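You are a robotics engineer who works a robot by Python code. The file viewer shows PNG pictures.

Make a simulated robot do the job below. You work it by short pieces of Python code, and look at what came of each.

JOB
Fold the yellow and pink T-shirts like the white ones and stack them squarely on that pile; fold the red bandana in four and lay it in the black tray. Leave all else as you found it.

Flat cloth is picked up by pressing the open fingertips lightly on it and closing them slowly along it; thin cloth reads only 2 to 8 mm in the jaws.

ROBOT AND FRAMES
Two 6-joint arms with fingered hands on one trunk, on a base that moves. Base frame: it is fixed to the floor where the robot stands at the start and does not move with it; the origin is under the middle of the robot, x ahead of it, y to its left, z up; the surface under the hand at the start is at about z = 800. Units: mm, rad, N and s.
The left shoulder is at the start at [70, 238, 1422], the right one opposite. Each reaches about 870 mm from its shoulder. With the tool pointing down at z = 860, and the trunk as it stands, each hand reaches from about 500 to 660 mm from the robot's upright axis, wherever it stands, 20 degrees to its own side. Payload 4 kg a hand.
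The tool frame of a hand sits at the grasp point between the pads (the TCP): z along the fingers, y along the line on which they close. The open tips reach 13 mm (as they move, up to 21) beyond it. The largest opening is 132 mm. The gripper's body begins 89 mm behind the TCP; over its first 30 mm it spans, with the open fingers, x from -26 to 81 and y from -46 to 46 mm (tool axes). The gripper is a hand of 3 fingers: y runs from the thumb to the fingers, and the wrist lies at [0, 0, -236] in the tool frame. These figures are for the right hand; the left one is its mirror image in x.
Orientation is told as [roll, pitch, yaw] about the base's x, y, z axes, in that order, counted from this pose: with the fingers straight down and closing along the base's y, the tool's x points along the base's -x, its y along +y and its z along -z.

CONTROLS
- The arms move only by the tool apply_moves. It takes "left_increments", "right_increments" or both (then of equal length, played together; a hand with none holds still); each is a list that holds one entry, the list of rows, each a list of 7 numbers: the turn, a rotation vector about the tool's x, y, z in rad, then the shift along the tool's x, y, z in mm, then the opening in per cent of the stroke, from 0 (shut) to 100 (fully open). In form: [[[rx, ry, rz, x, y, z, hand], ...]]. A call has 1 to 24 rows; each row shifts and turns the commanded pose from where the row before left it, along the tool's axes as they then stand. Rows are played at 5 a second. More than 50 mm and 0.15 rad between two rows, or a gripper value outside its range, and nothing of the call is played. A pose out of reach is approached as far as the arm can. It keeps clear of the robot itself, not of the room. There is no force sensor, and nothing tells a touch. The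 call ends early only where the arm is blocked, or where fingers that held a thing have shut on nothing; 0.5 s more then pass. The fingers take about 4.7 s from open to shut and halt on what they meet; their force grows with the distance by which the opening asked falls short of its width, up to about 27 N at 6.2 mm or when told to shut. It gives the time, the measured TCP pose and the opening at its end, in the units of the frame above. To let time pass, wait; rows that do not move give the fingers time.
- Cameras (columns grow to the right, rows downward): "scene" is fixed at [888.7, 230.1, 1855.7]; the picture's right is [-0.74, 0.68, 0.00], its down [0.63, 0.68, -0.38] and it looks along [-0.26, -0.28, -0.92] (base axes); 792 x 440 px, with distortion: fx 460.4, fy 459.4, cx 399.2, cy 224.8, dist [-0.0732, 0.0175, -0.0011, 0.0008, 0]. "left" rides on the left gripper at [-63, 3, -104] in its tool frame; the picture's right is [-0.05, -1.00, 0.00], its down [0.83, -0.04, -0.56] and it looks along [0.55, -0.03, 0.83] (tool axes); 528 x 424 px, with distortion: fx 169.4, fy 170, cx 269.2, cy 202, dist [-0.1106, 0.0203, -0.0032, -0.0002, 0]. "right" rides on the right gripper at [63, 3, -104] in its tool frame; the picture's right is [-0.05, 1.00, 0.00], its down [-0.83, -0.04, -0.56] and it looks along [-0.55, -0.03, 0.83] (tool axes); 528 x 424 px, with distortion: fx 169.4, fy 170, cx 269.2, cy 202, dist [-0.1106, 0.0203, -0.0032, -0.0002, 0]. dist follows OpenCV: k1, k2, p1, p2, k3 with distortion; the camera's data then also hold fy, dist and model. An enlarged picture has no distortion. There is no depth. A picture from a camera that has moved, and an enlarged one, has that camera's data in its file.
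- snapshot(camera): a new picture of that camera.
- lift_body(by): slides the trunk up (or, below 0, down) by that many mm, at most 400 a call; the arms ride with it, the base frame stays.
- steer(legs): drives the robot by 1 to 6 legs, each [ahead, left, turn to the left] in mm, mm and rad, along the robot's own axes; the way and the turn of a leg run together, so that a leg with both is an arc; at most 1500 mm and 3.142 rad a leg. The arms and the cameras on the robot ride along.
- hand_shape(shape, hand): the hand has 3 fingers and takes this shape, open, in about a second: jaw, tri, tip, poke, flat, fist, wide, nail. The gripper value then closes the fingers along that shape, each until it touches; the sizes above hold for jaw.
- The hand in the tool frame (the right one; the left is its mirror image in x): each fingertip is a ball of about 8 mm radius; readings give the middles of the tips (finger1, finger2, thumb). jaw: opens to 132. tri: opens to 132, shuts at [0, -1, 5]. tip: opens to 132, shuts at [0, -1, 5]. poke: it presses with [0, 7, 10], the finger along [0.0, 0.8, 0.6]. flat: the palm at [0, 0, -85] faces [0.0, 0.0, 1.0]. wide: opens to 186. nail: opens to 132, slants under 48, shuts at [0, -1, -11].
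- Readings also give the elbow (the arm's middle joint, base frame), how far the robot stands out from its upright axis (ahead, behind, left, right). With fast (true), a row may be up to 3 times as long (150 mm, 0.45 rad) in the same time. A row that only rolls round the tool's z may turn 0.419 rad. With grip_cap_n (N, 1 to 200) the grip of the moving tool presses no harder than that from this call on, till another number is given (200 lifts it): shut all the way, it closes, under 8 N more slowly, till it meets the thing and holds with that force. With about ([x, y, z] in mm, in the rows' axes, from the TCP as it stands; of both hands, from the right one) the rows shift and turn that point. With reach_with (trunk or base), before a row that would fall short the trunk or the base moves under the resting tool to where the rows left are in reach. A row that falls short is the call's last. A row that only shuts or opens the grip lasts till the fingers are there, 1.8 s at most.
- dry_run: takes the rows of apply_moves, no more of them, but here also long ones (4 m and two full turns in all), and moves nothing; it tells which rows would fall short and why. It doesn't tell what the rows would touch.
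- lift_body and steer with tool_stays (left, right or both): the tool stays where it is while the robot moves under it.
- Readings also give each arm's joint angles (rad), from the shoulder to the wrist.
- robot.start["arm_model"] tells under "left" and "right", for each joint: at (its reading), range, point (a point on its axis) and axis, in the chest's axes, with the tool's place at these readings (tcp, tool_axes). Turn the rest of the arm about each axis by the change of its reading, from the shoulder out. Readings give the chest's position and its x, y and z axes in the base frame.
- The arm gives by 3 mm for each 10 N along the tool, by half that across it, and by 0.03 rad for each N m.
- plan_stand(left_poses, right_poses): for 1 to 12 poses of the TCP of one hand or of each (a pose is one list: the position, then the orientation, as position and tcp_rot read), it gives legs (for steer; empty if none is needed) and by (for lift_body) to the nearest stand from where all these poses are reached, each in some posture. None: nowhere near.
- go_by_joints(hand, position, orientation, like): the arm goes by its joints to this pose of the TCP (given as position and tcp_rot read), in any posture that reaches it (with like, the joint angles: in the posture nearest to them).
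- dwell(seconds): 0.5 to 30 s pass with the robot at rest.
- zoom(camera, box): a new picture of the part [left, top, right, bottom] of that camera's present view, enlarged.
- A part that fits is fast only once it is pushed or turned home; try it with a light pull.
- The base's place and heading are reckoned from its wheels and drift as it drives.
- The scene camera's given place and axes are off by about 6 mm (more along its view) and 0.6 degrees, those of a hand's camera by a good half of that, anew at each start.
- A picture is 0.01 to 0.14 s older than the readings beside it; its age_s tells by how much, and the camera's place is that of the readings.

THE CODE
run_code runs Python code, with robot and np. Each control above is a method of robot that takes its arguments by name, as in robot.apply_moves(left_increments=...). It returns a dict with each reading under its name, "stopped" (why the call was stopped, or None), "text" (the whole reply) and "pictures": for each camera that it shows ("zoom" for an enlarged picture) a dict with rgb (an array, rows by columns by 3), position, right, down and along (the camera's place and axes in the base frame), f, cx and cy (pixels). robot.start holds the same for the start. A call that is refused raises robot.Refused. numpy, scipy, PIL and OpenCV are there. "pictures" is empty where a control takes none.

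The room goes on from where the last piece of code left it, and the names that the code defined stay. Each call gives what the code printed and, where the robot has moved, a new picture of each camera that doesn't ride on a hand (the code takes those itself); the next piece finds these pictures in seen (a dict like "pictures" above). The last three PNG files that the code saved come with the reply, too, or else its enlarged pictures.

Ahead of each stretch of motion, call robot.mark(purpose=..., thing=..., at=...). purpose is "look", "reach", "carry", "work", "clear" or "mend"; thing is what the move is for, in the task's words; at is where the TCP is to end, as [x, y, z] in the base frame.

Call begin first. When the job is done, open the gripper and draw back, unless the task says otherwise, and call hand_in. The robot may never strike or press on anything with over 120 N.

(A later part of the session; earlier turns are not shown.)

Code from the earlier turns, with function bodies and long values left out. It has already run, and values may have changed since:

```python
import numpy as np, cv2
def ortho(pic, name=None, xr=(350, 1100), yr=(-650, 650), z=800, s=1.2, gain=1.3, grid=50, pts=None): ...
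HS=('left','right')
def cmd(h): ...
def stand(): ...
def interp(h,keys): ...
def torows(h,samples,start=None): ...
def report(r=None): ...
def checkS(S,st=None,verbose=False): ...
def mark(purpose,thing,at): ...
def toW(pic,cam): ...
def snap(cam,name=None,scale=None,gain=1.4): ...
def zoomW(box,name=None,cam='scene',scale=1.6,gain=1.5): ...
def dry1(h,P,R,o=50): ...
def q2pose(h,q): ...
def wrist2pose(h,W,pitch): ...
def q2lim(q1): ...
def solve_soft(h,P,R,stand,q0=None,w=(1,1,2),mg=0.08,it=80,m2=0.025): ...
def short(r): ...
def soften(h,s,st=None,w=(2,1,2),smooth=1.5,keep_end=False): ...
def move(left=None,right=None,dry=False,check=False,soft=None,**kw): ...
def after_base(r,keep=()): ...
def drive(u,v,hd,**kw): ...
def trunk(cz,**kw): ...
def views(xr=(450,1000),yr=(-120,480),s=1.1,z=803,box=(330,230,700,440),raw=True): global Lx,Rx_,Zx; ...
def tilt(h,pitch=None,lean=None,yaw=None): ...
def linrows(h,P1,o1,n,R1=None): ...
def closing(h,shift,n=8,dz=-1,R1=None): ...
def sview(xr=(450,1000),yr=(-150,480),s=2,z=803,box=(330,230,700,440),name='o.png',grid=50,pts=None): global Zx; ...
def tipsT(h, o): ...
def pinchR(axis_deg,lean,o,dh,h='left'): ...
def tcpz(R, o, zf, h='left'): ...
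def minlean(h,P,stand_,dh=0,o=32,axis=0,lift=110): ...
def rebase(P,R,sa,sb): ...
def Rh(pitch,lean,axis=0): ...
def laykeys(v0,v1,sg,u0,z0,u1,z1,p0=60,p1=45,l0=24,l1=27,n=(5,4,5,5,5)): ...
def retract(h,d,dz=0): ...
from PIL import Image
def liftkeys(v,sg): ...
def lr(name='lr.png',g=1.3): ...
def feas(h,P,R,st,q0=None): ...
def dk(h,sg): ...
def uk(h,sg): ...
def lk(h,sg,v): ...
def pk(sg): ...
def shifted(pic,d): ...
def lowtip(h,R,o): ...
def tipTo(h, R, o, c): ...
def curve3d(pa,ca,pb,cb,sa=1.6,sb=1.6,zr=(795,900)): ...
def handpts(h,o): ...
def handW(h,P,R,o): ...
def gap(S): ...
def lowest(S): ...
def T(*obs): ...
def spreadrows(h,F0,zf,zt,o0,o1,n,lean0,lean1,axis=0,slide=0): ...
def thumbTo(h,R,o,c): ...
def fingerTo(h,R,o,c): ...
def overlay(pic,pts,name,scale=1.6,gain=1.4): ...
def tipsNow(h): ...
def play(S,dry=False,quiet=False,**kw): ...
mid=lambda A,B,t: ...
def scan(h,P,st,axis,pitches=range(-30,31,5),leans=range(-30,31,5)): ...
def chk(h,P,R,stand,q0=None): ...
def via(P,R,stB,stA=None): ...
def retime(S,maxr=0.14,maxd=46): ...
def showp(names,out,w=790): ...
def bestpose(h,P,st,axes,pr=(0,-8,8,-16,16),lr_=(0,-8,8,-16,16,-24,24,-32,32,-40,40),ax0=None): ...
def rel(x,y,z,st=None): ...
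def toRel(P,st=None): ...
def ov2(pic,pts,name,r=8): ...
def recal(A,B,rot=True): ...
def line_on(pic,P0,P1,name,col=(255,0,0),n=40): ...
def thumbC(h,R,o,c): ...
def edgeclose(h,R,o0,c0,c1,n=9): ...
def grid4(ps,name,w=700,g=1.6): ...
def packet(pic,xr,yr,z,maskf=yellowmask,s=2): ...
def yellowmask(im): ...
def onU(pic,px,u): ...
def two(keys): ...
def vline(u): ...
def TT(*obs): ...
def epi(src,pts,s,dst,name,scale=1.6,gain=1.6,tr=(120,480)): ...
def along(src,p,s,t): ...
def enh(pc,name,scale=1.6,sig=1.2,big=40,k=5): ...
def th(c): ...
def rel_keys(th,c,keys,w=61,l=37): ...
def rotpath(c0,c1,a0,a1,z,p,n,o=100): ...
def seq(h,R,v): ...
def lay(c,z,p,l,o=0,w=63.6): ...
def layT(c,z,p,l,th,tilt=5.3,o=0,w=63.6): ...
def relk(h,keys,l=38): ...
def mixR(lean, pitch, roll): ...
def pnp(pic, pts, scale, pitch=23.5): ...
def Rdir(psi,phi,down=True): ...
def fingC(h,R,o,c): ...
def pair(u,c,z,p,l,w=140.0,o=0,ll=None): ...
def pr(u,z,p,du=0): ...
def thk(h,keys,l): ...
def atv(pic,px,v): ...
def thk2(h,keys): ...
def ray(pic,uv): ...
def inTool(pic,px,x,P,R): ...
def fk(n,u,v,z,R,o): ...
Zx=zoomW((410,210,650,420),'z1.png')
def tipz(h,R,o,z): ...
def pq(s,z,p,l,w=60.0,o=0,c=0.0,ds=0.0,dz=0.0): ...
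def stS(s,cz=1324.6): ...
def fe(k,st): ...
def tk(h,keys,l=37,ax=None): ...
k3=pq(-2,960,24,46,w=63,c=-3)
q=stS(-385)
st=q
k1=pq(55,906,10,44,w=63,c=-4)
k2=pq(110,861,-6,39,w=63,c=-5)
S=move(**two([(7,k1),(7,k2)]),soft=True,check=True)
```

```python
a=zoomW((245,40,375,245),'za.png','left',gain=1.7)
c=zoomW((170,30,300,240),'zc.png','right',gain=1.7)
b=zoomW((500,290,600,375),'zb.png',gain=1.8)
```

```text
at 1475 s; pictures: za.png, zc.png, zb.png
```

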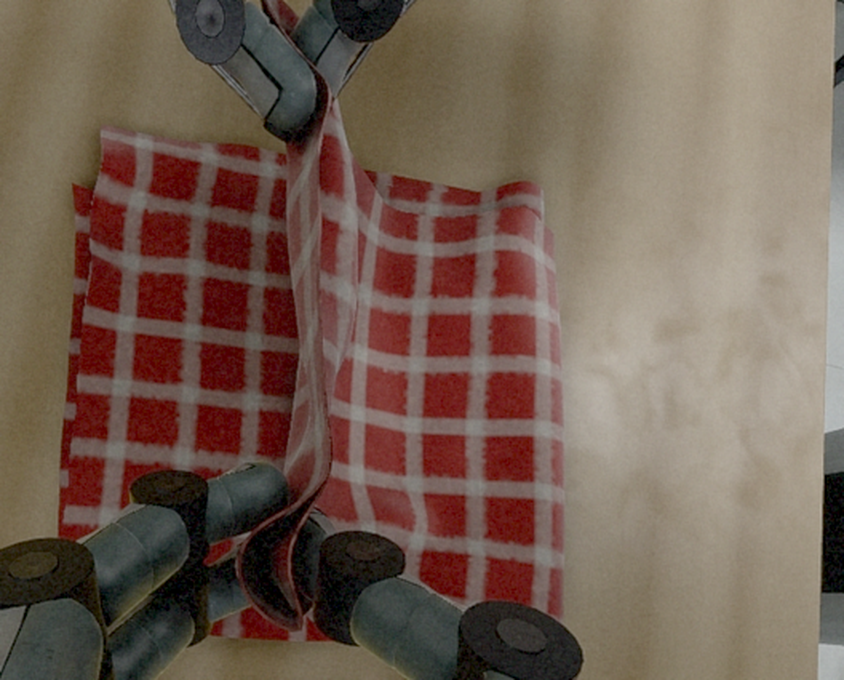

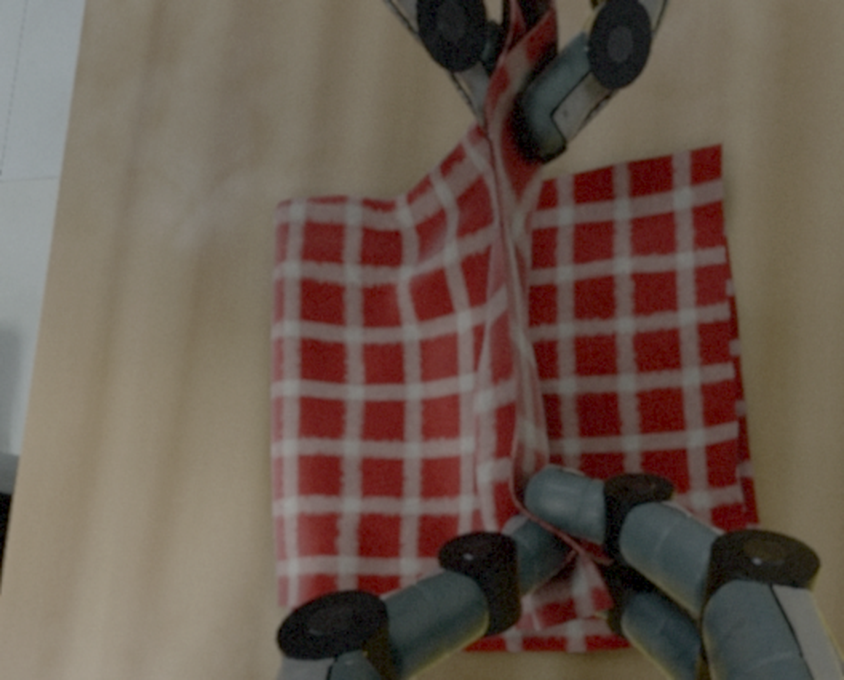

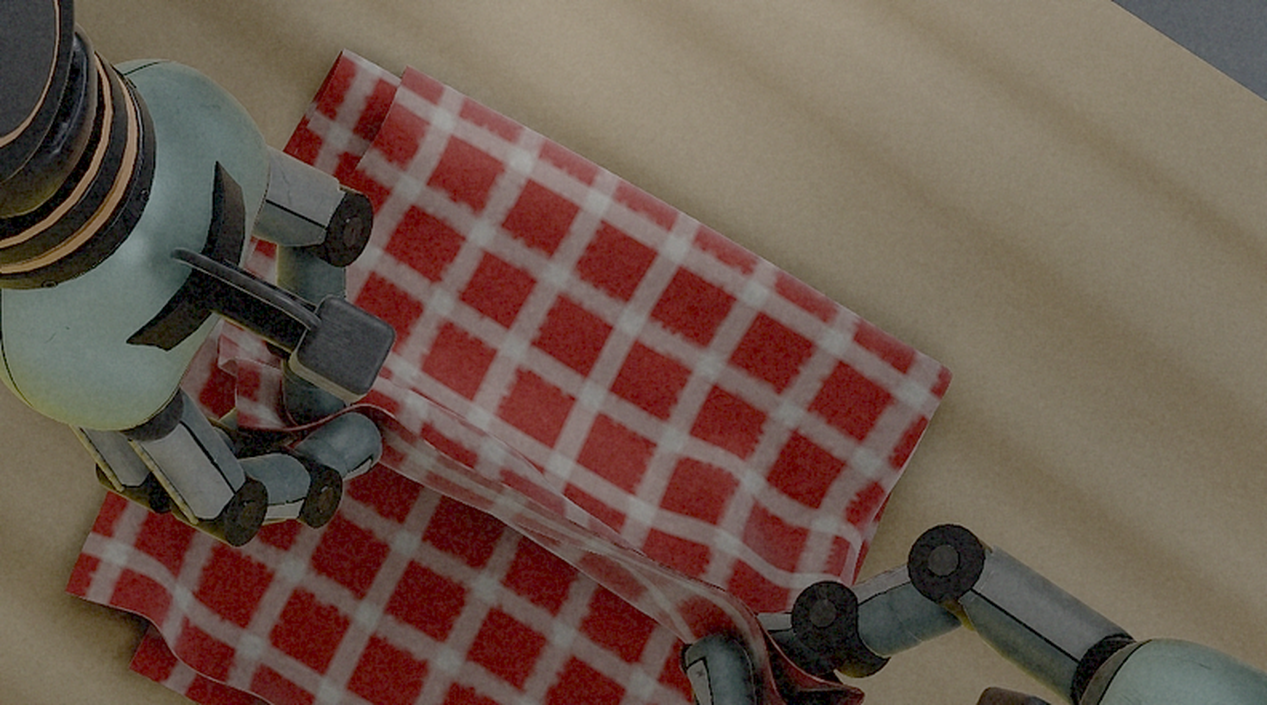

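```python
Q=[TT((c,pc,1.6),(b,pb,1.6)) for pc,pb in zip([(293,270),(353,274),(405,272),(455,250)],[(840,340),(790,410),(750,485),(725,545)])]
print([round(np.linalg.norm(Q[i+1]-Q[i]),1) for i in range(3)], tipsNow('left').mean(0), np.linalg.norm(tipsNow('left').mean(0)-Q[-1]))
Q=[TT((c,pc,1.6),(b,pb,1.6)) for pc,pb in zip([(288,448),(350,448),(413,447),(467,445)],[(600,200),(555,275),(515,348),(480,415)])]
Q=[TT((c,pc,1.6),(b,pb,1.6)) for pc,pb in zip([(565,328),(625,325),(688,318)],[(490,585),(447,655),(405,725)])]
```

```text
[532. 286. 794.] [[-1.4, 0.7], [0.4, 2.5]]
[558. 284. 791.] [[-2.6, 0.9], [-0.3, 4.2]]
[582. 285. 791.] [[-1.7, 0.2], [-0.5, 2.4]]
[606. 285. 803.] [[-4.7, -0.2], [-2.9, 5.9]]
[np.float64(26.0), np.float64(24.3), np.float64(27.3)] [646.2  285.5  858.46] 68.2565567601119
[534. 210. 787.] [[1.1, -1.9], [-1.6, -3.0]]
[558. 212. 778.] [[0.8, -0.9], [-0.5, -1.9]]
[579. 217. 762.] [[-1.1, 0.5], [0.1, 1.9]]
[605. 218. 764.] [[-3.4, -0.1], [-2.6, 4.7]]
[658. 233. 832.] [[1.0, 0.5], [1.3, -0.8]]
[678. 235. 829.] [[3.5, 2.6], [4.9, -2.1]]
[699. 237. 826.] [[5.0, 5.0], [8.4, -2.2]]
at 1475 s; pictures: none, as the robot has not moved
```

```python
k0=pq(78,905,4,42,w=63,c=-5); k1=pq(47,944,12,45,w=63,c=-4)
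S=move(**two([(5,k0),(5,k1)]),soft=True,check=True); mark('work','red bandana: second fold, edge on edge',k1['left'][0]); play(S)
b=zoomW((450,260,640,430),None); ortho(b,'ob1.png',xr=(460,780),yr=(80,380),z=808,s=2.4,gain=1.6,grid=20)
k2=pq(80,907,4,42,w=63,c=-4); k3=pq(118,869,-8,38,w=63,c=-5)
S=move(**two([(5,k2),(5,k3)]),soft=True,check=True); play(S)
views(xr=(460,780),yr=(60,400),s=1.9,z=808,box=(450,260,640,430),raw=False)
ortho(Zx,'ob.png',xr=(460,780),yr=(80,380),z=810,s=2.8,gain=1.6,grid=20); pass
```

```text
left rows 10 max step 12.9 0.043 max dq 0.08 margin (np.float64(0.1), 2, [0.2, -0.06, 0.0, 1.61, 0.66, -1.76, 0.16])
right rows 10 max step 12.9 0.043 max dq 0.08 margin (np.float64(0.1), 2, [0.2, -0.06, 0.0, 1.61, 0.66, -1.76, 0.16])
l [581.3 281.  944. ] err [ 0.6 -0.2  0. ] rot [ 0. -0. -0.] open 4.6 tips [[-12.2, 6.5, 2.5], [12.9, 5.5, 3.5], [-0.3, -5.1, 0.7]]
r [593.  156.5 944.1] err [0.3 0.7 0.1] rot [ 0.  0. -0.] open 2.4 tips [[11.9, 2.7, 3.3], [-12.2, 4.4, 3.3], [-0.4, -2.4, -0.2]]
stand [ 159.3  176.8    5.5 1324.6] t 1477.4 stopped None
left rows 10 max step 13.1 0.054 max dq 0.1 margin (np.float64(0.09), 7, [0.28, -0.07, 0.0, 1.5, 0.64, -1.79, 0.18])
right rows 10 max step 13.1 0.054 max dq 0.1 margin (np.float64(0.09), 6, [0.23, -0.07, 0.0, 1.59, 0.65, -1.78, 0.18])
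l [652.6 287.  868.7] err [ 1.2 -0.1 -0.3] rot [ 0.    0.   -0.01] open 4.6 tips [[-12.2, 6.5, 2.5], [12.9, 5.5, 3.5], [-0.3, -5.1, 0.7]]
r [663.6 161.3 869.1] err [ 0.1 -0.4  0.1] rot [-0.01 -0.    0.  ] open 2.4 tips [[11.9, 2.7, 3.3], [-12.2, 4.4, 3.3], [-0.4, -2.4, -0.2]]
stand [ 159.3  176.8    5.5 1324.6] t 1480.0 stopped None
at 1480 s; pictures: scene, z1.png, o.png, ob.png
```

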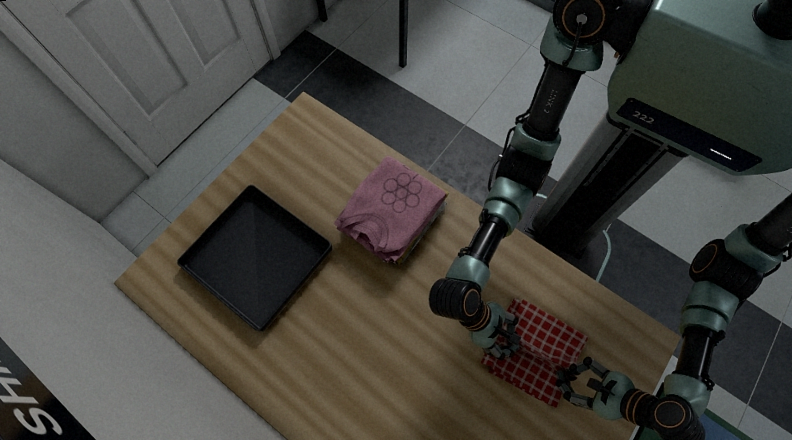

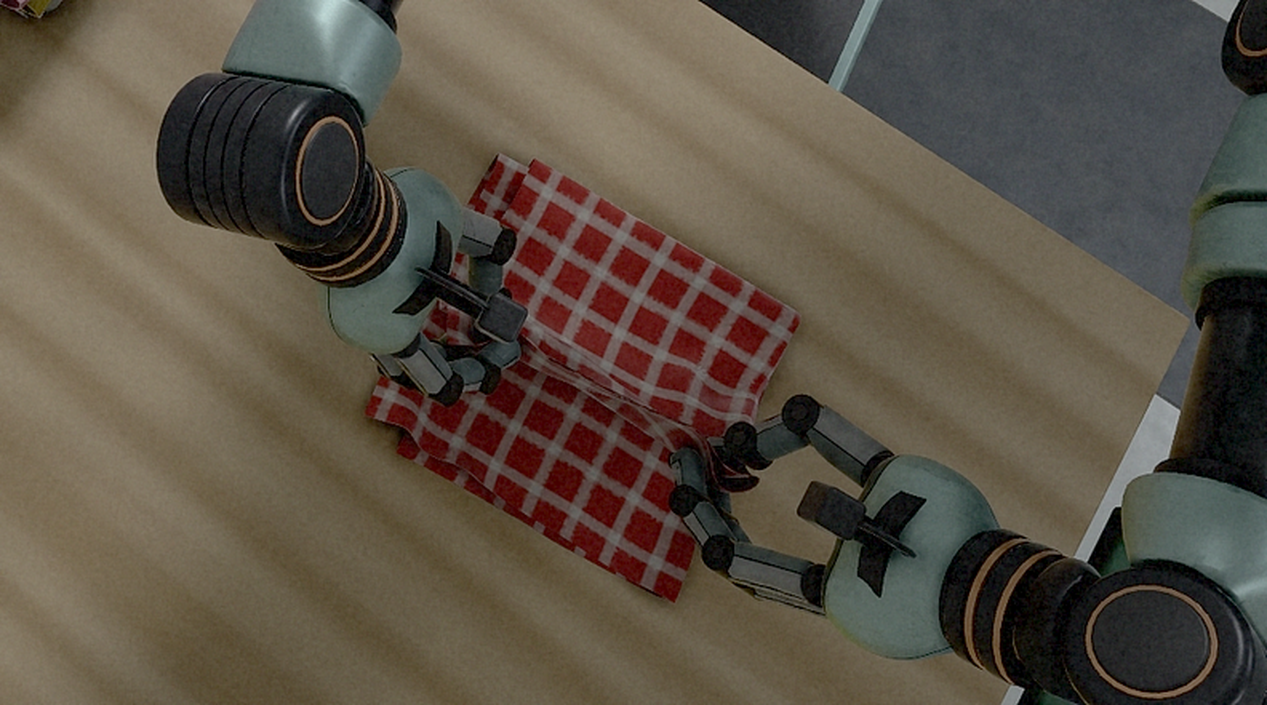

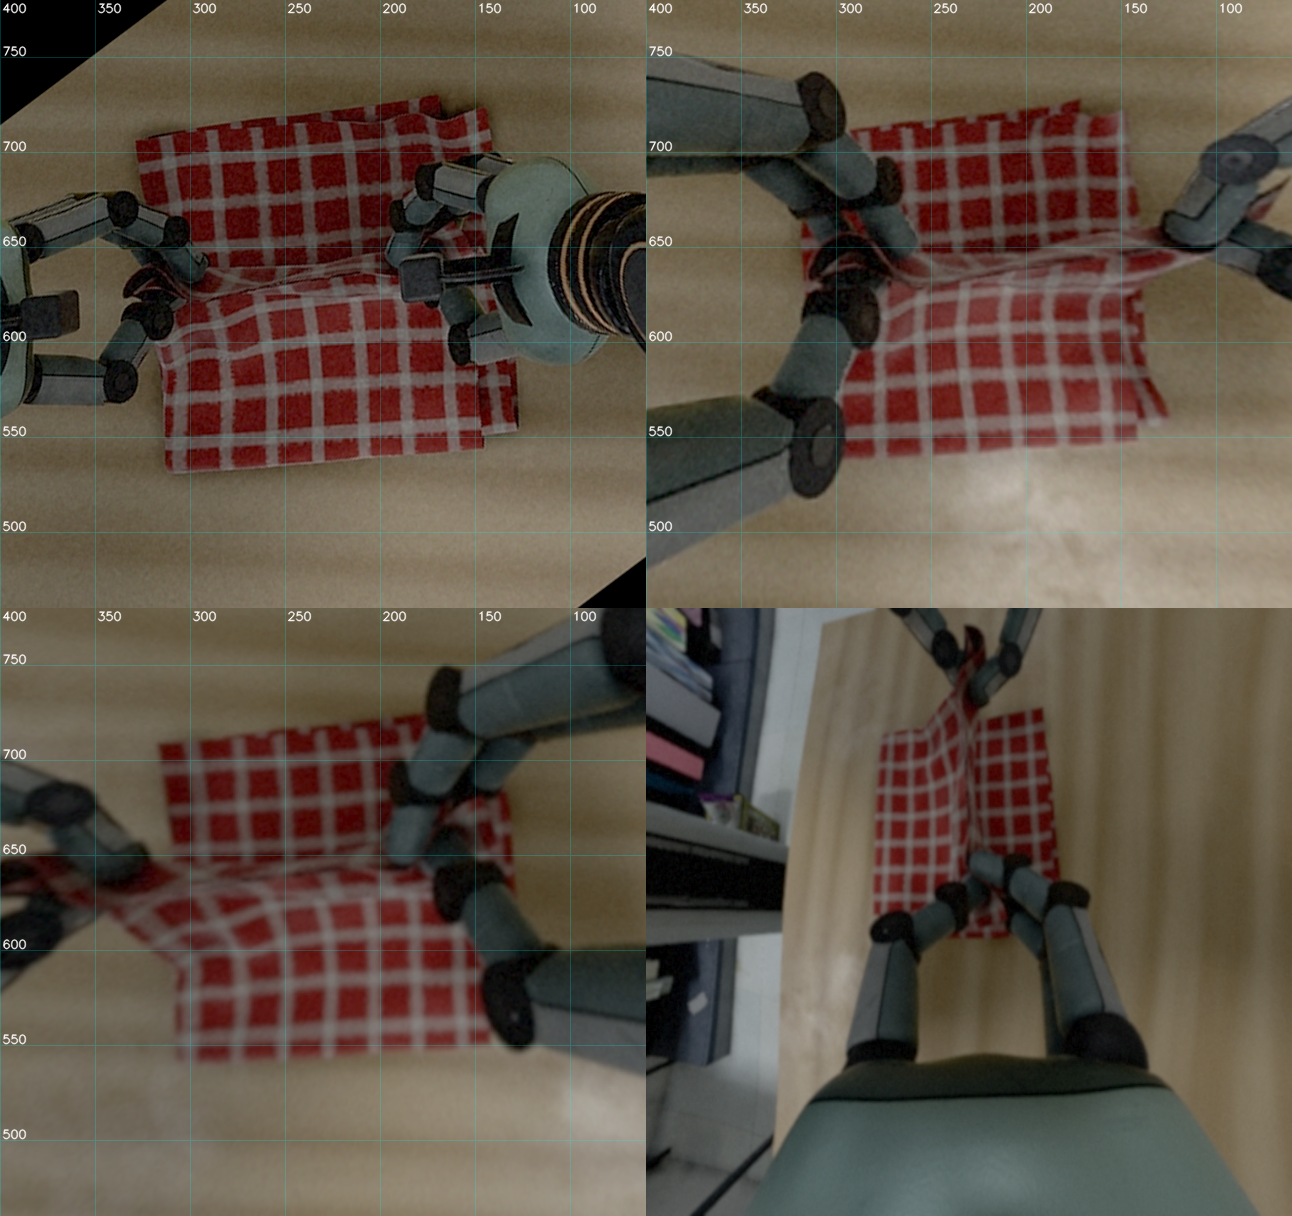

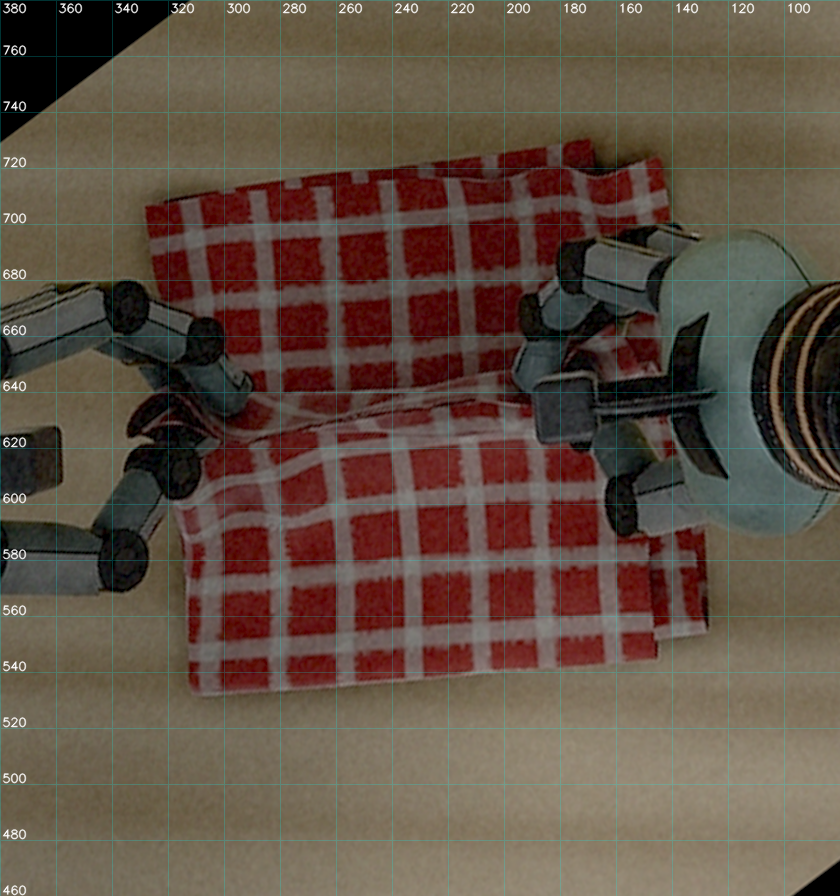

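```python
k1=pq(140,848,-16,34,w=63,c=-4.5); k2=pq(153,833,-23,31,w=63,c=-4)
S=move(**two([(4,k1),(4,k2)]),soft=True,check=True); print(lowest(S))
mark('work','red bandana: second fold, edge on edge',k2['left'][0]); play(S)
views(xr=(460,780),yr=(60,400),s=1.9,z=808,box=(450,260,640,430),raw=False); lr()
```

```text
left rows 8 max step 9.1 0.047 max dq 0.13 margin (np.float64(0.1), 0, [0.39, -0.07, 0.0, 1.31, 0.61, -1.79, 0.19])
right rows 8 max step 9.1 0.047 max dq 0.13 margin (np.float64(0.09), 0, [0.39, -0.07, 0.0, 1.3, 0.6, -1.79, 0.19])
{'left': [844, 839, 832, 826, 822, 817, 813, 811], 'right': [844, 839, 832, 826, 822, 817, 813, 811]}
l [686.9 291.6 832.5] err [ 0.7  0.2 -0.5] rot [0. 0. 0.] open 4.6 tips [[-12.2, 6.5, 2.5], [12.9, 5.5, 3.5], [-0.3, -5.1, 0.7]]
r [699.4 166.  833.3] err [1.2 0.  0.3] rot [-0. -0. -0.] open 1.9 tips [[11.9, 2.7, 3.3], [-12.2, 4.4, 3.3], [-0.4, -2.4, -0.2]]
stand [ 159.3  176.8    5.5 1324.6] t 1483.0 stopped None
at 1483 s; pictures: scene, z1.png, o.png, lr.png
```

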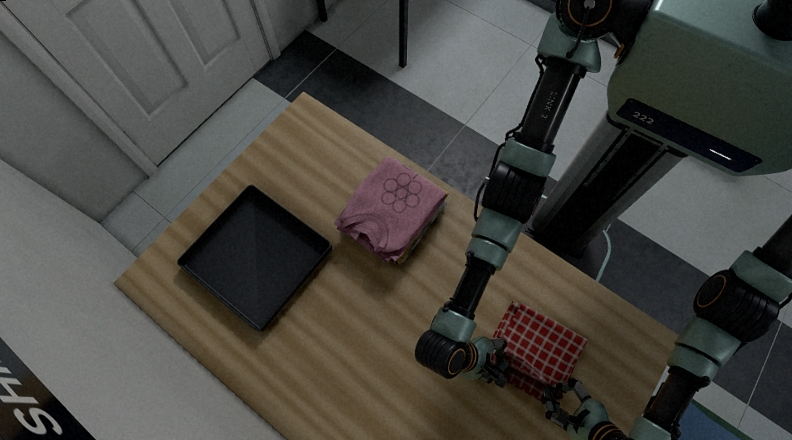

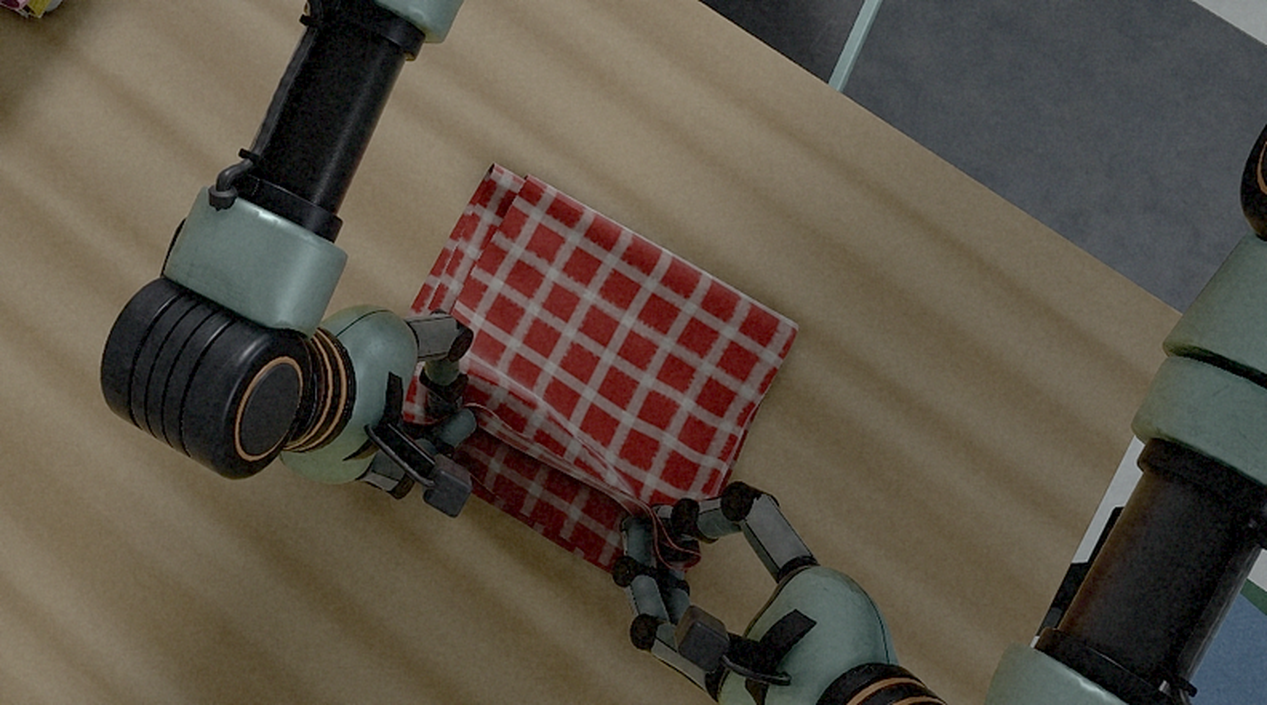

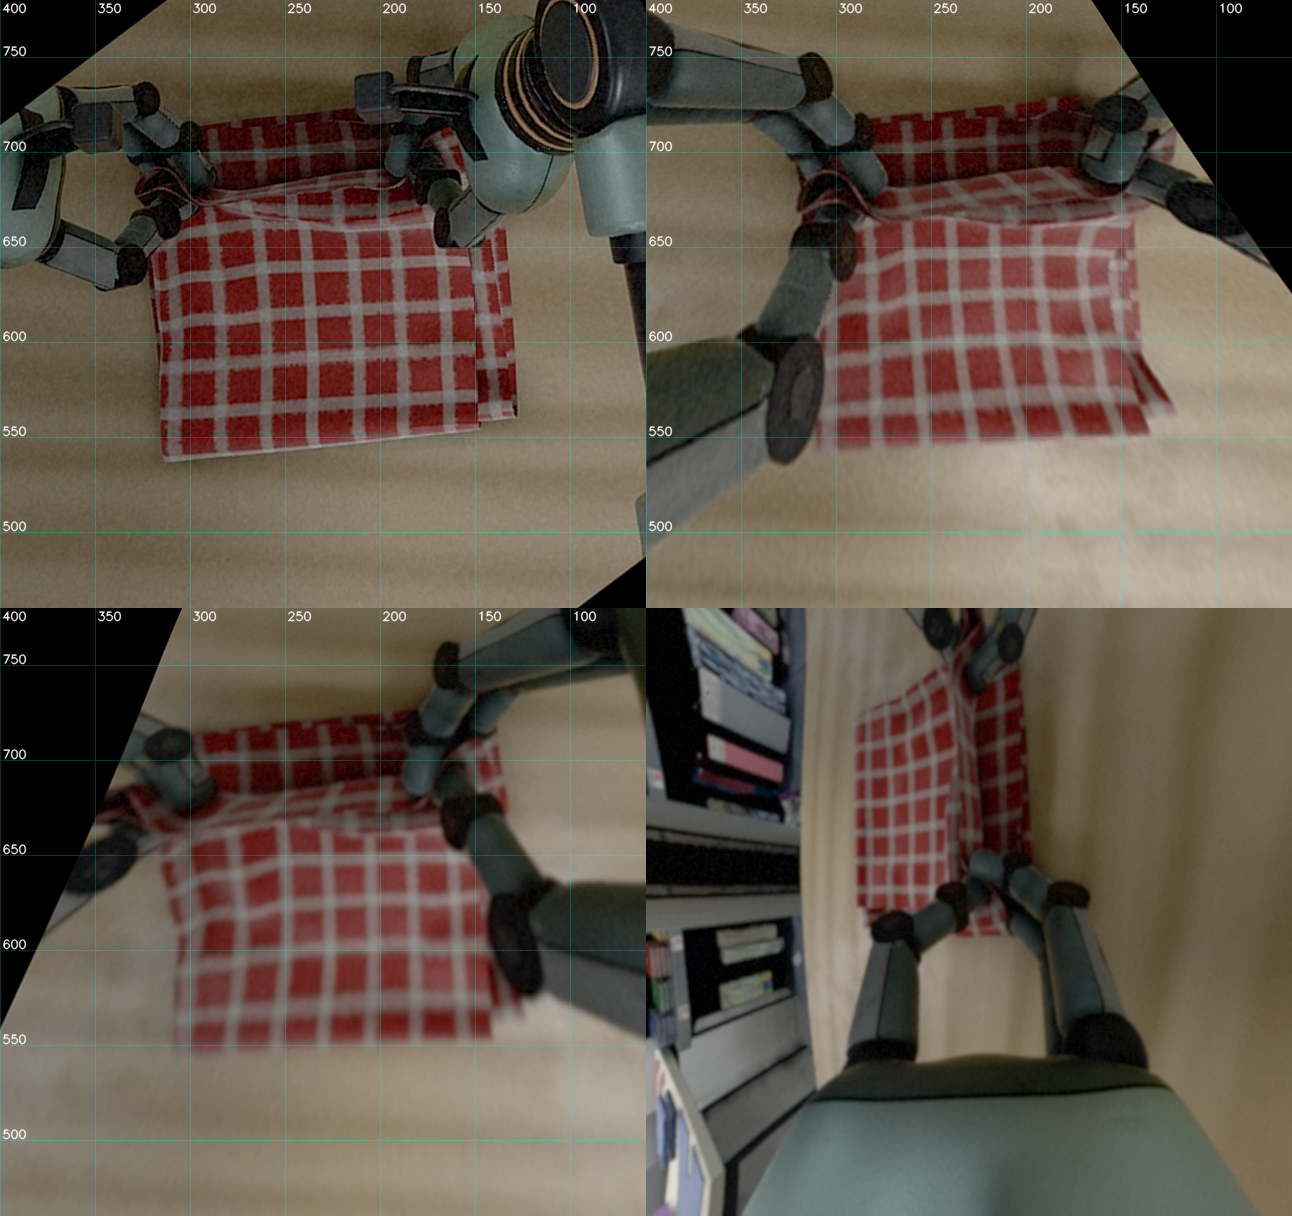

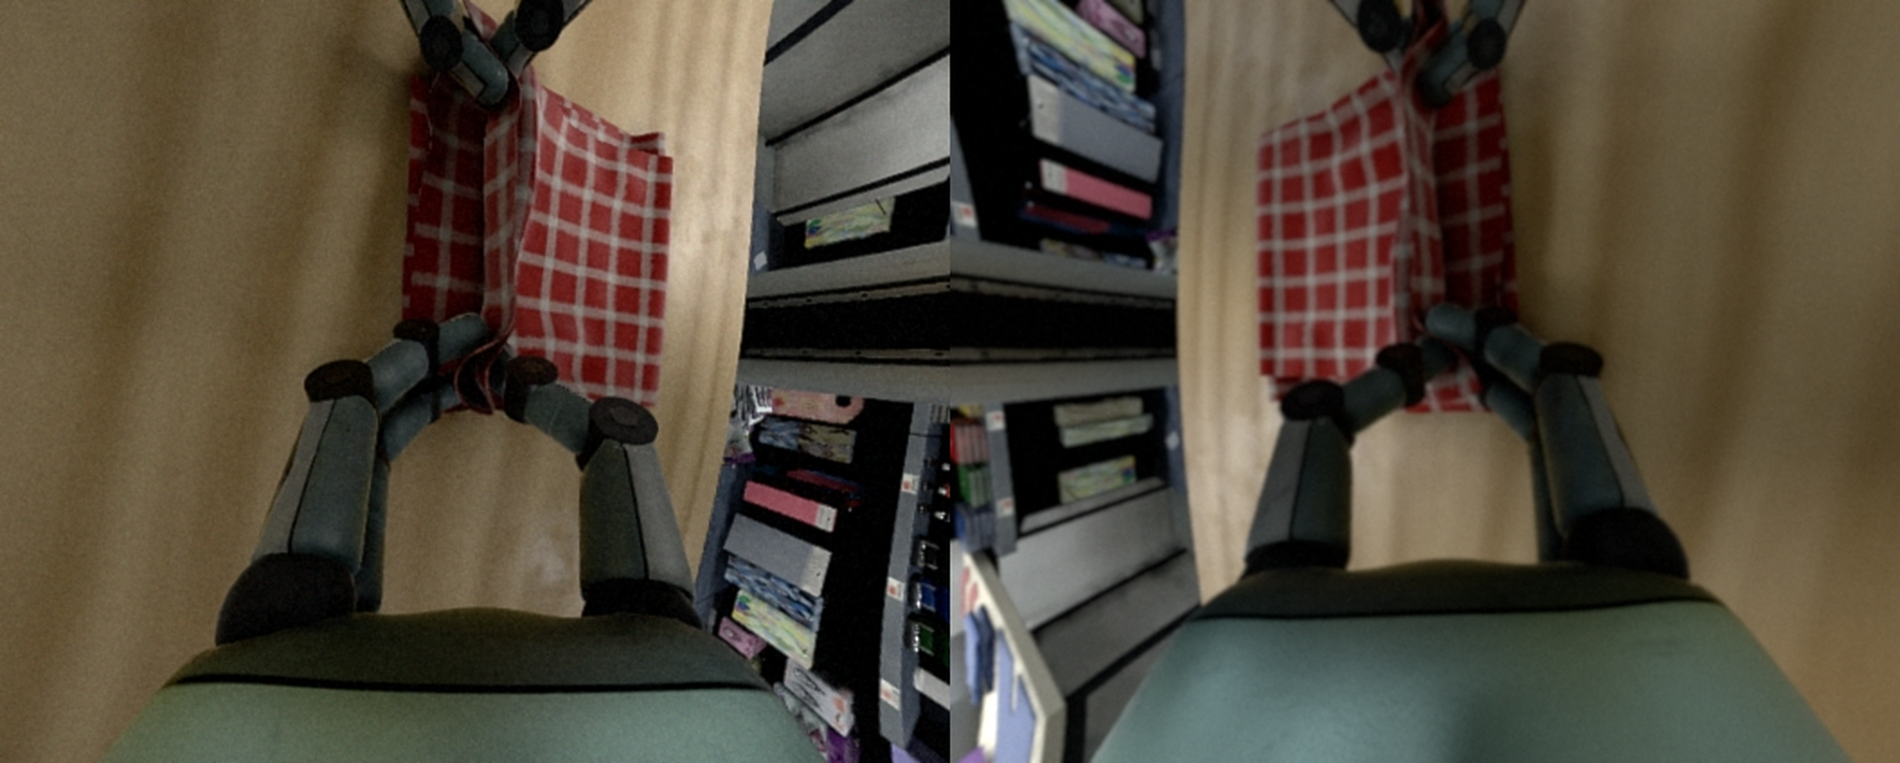

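```python
import inspect
report()
views(xr=(460,780),yr=(60,400),s=1.9,z=808,box=(450,260,640,430),raw=False)
```

```text
l [686.9 291.6 832.5] err [ 0.7  0.2 -0.5] rot [0. 0. 0.] open 4.6 tips [[-12.2, 6.5, 2.5], [12.9, 5.5, 3.5], [-0.3, -5.1, 0.7]]
r [699.4 166.  833.3] err [1.2 0.  0.3] rot [-0. -0. -0.] open 1.9 tips [[11.9, 2.7, 3.3], [-12.2, 4.4, 3.3], [-0.4, -2.4, -0.2]]
stand [ 159.3  176.8    5.5 1324.6] t 1483.0 stopped None
at 1483 s; pictures: z1.png, o.png
```

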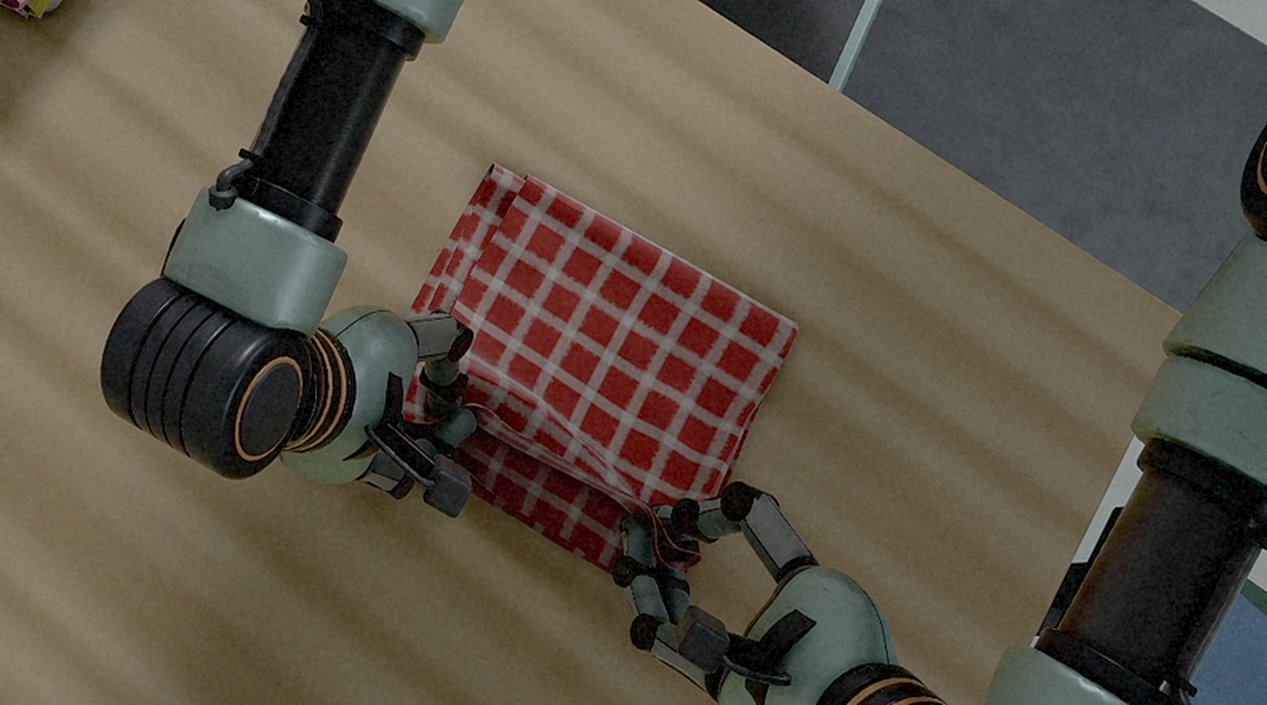

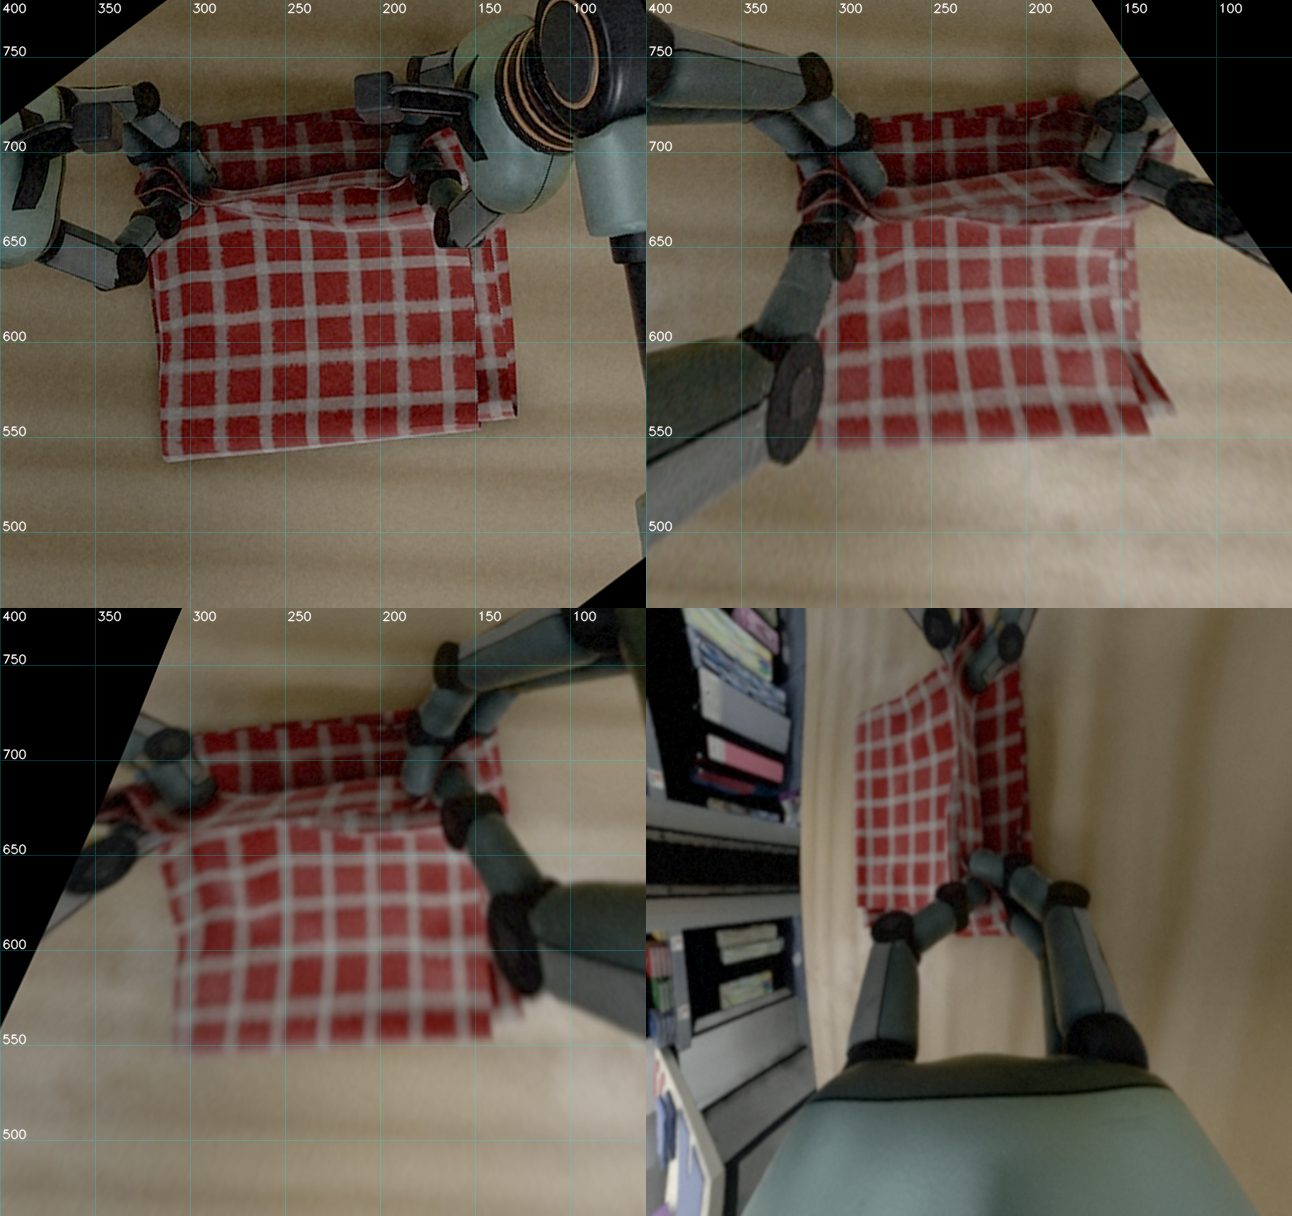

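```python
Z=zoomW((500,335,570,400),'z1.png')
Lx=snap('left');Rx_=snap('right')
def crop(pc,box,s,g=1.4):
    im=pc['rgb'][box[1]:box[3],box[0]:box[2]]; im=cv2.resize(im,None,fx=s,fy=s,interpolation=cv2.INTER_CUBIC)
    return np.clip(255*(im/255.)**(1/g),0,255).astype(np.uint8)
Image.fromarray(np.hstack([crop(Lx,(190,0,350,260),4),crop(Rx_,(190,0,350,260),4)])).save('o.png')
for s,p,l in [(153,-23,31),(156,-28,31),(150,-32,31),(160,-24,31),(165,-20,30),(175,-14,30),(183,-8,30),(190,-4,30)]:
    print(s,p,l,[fe(pq(s,830,p,l,w=63,c=-4),stS(x)) for x in (-385,-370,-355,-340,-320,-300)])
```

```text
153 -23 31 [1, 1, 1, 1, 1, 1]
156 -28 31 [0, 0, 1, 1, 1, 1]
150 -32 31 [0, 0, 1, 1, 1, 1]
160 -24 31 [0, 1, 1, 1, 1, 1]
165 -20 30 [1, 1, 1, 1, 1, 1]
175 -14 30 [1, 1, 1, 1, 1, 1]
183 -8 30 [1, 1, 1, 1, 1, 1]
190 -4 30 [1, 1, 1, 1, 1, 0]
at 1483 s; pictures: z1.png, o.png
```

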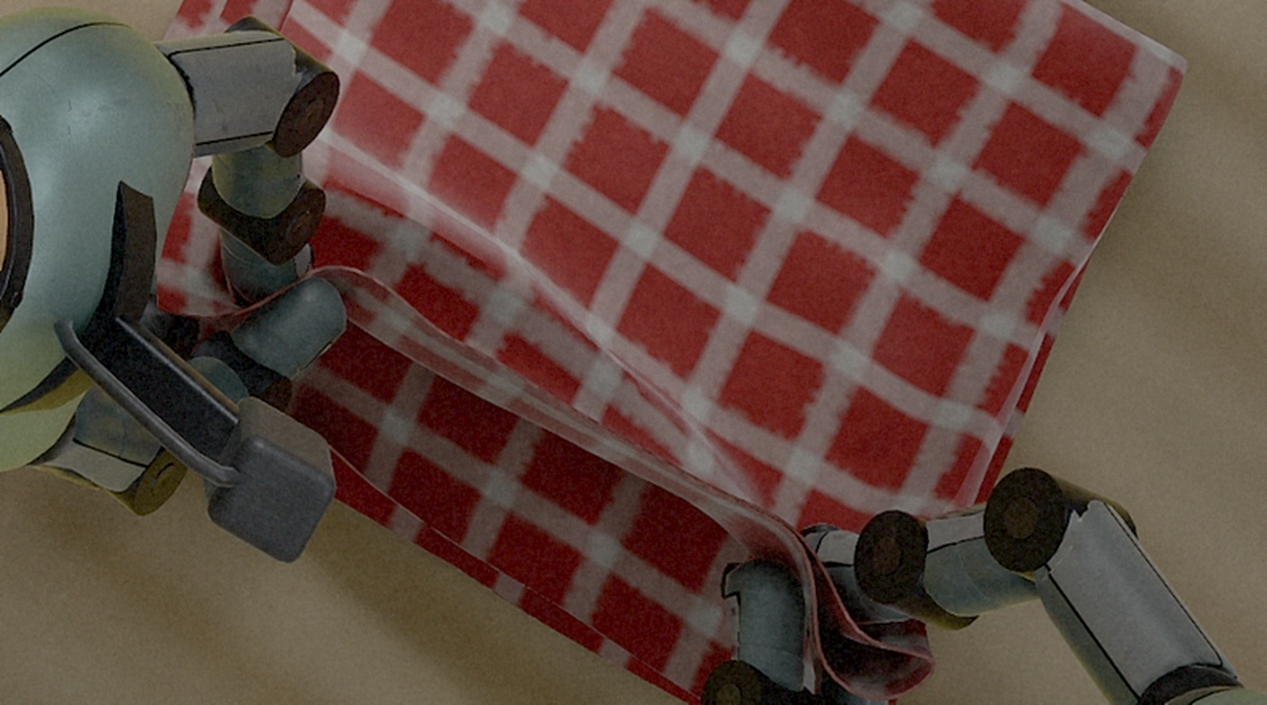

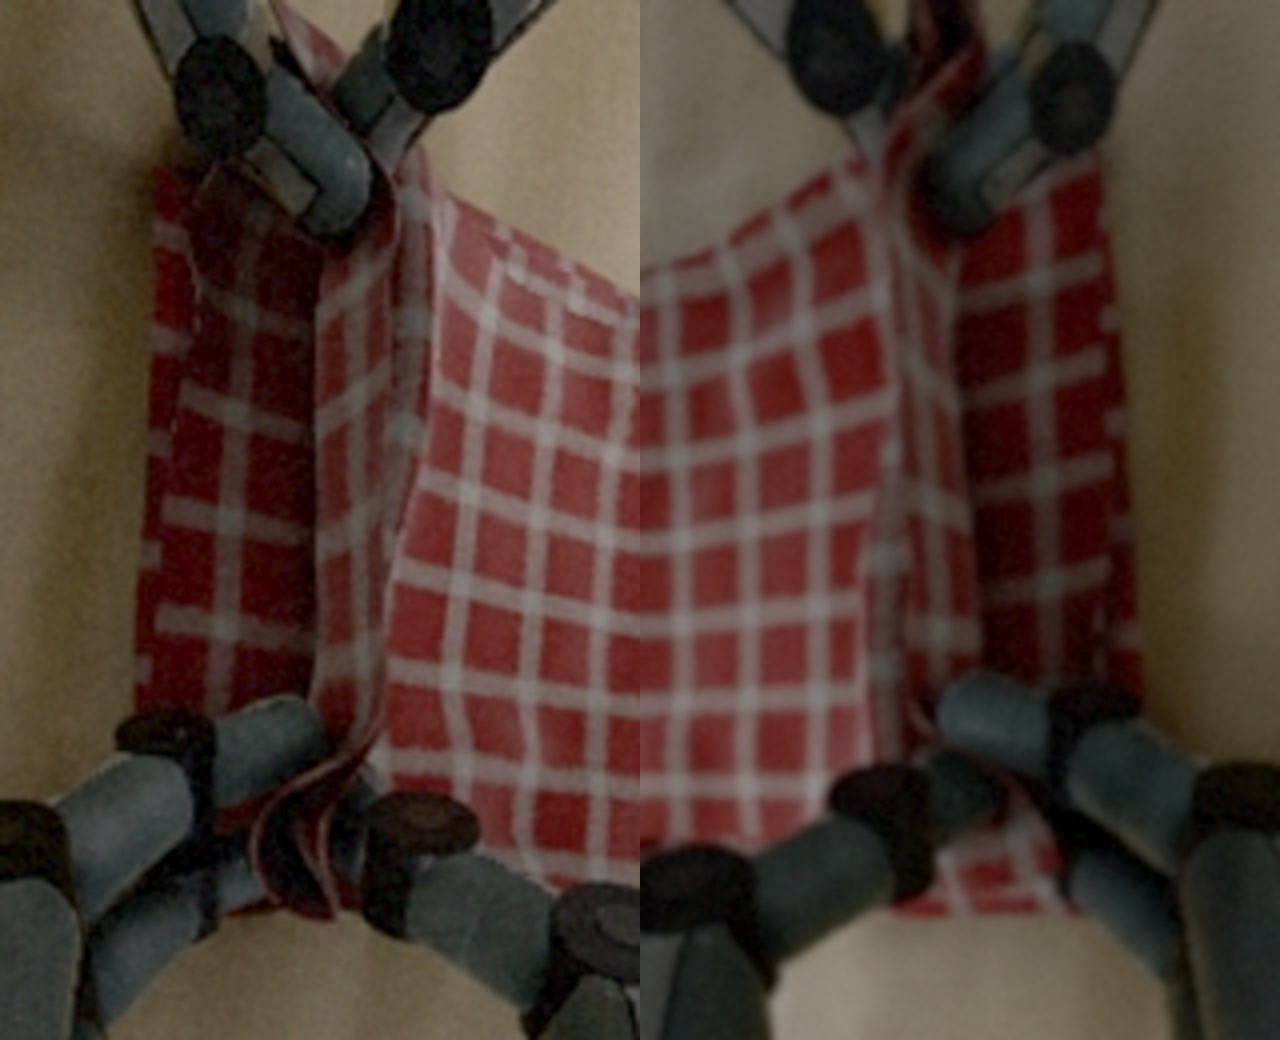

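```python
for x in (-385,-355,-330,-305,-285):
    for l in (25,31,38,45):
        best=None
        for p in range(-20,-75,-3):
            if fe(pq(156,833,p,l,w=63,c=-4),stS(x)): best=p
            else: break
        b2=None
        for p in range(-5,-75,-3):
            if fe(pq(190,835,p,l,w=63,c=-4),stS(x)): b2=p
            else: break
        print(x,l,best,b2,end=' | ')
    print()
def low1(k):
    return [round((lambda W:(W[0][:,2]-W[1]).min())(handW(h,k[h][0],k[h][1],max(k[h][2]*1.32,6)))) for h in HS]
for p in (-23,-30,-36,-42,-48):
    print(p,[low1(pq(156,833,p,l,w=63,c=-4,o=o)) for l,o in ((31,0),(31,10),(31,18),(40,0),(40,10))])
```

```text
-385 25 -23 -14 | -385 31 -23 -14 | -385 38 -23 -14 | -385 45 -20 -11 | 
-355 25 -29 -20 | -355 31 -29 -23 | -355 38 -29 -20 | -355 45 -29 -20 | 
-330 25 -35 None | -330 31 -35 -29 | -330 38 -35 -26 | -330 45 -35 -26 | 
-305 25 None None | -305 31 -41 -35 | -305 38 -41 -32 | -305 45 -41 -32 | 
-285 25 None None | -285 31 -23 None | -285 38 -50 -38 | -285 45 -47 -38 | 
-23 [[811, 811], [810, 810], [808, 808], [810, 810], [809, 809]]
-30 [[810, 810], [809, 809], [806, 806], [809, 809], [808, 808]]
-36 [[810, 810], [808, 808], [805, 805], [809, 809], [807, 807]]
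-42 [[810, 810], [807, 807], [804, 804], [809, 809], [807, 807]]
-48 [[810, 810], [807, 807], [803, 803], [807, 807], [806, 806]]
at 1483 s; pictures: none, as the robot has not moved
```

```python
mark('work','red bandana',(690,230,832))
st=stS(-305)
r=drive(st[0],st[1],st[2],tool_stays='both')
S=move(**two([(4,pq(155,833,-40,33,w=64,c=-4))]),soft=True,check=True)
print(lowest(S),gap(S))
```

```text
l [686.6 290.6 832.9] err [0. 0. 0.] rot [0. 0. 0.] open 4.6 tips [[-12.2, 6.5, 2.5], [12.9, 5.5, 3.5], [-0.3, -5.1, 0.7]]
r [698.9 165.2 833.6] err [0. 0. 0.] rot [0. 0. 0.] open 1.9 tips [[11.9, 2.7, 3.3], [-12.2, 4.4, 3.3], [-0.4, -2.4, -0.2]]
stand [ 240.6  189.5    5.4 1324.5] t 1485.6 stopped None
left rows 4 max step 0.8 0.097 max dq 0.17 margin (np.float64(0.07), 0, [0.42, -0.1, 0.0, 1.13, 0.55, -1.91, 0.29])
right rows 4 max step 0.5 0.1 max dq 0.2 margin (np.float64(0.09), 2, [0.57, -0.06, 0.0, 0.82, 0.66, -1.92, 0.32])
{'left': [810, 810, 809, 809], 'right': [811, 810, 809, 809]} [85, 86, 86, 86]
at 1486 s; pictures: scene
```

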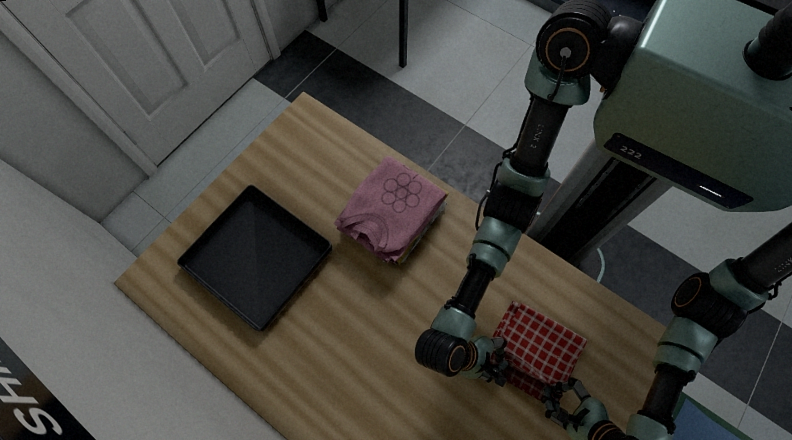

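```python
play(S)
Z=zoomW((470,300,620,420),'z1.png')
Lx=snap('left');Rx_=snap('right')
Image.fromarray(np.hstack([crop(Lx,(190,0,350,260),4),crop(Rx_,(190,0,350,260),4)])).save('o.png')
```

```text
l [687.8 292.3 832.7] err [-0.3 -0.3 -0.3] rot [0. 0. 0.] open 4.3 tips [[-12.2, 6.5, 2.5], [12.9, 5.5, 3.5], [-0.3, -5.1, 0.7]]
r [701.1 165.4 832.6] err [ 0.8  0.3 -0.4] rot [-0.  0. -0.] open 1.6 tips [[11.9, 2.7, 3.3], [-12.2, 4.4, 3.3], [-0.1, -1.1, 0.2]]
stand [ 240.7  189.5    5.4 1324.5] t 1487.0 stopped None
Traceback (most recent call last):
  File "code603", line 2, in <module>
    Z=zoomW((470,300,620,420),'z1.png')
  File "code11", line 96, in zoomW
    def zoomW(box,name=None,cam='scene',scale=1.6,gain=1.5): return toW(zoom(box,name,cam,scale,gain),cam)
                                                                    ~~~^^^^^^^^^^^^^^^^^^^^^^^^^^^^^^^^^^^
  File "code11", line 87, in toW
    for kk in ('position','right','down','along'): q[kk]=B2T(np.array(pic[kk]))
                                                         ~~~^^^^^^^^^^^^^^^^^^^
  File "code6", line 12, in B2T
    def B2T(p): p=np.asarray(p,float); return np.stack([p@U,p@V,p@Z],-1)
                                                                ~^~
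ValueError: matmul: Input operand 1 does not have enough dimensions (has 0, gufunc core with signature (n?,k),(k,m?)->(n?,m?) requires 1)
at 1487 s; pictures: scene, z1.png
```

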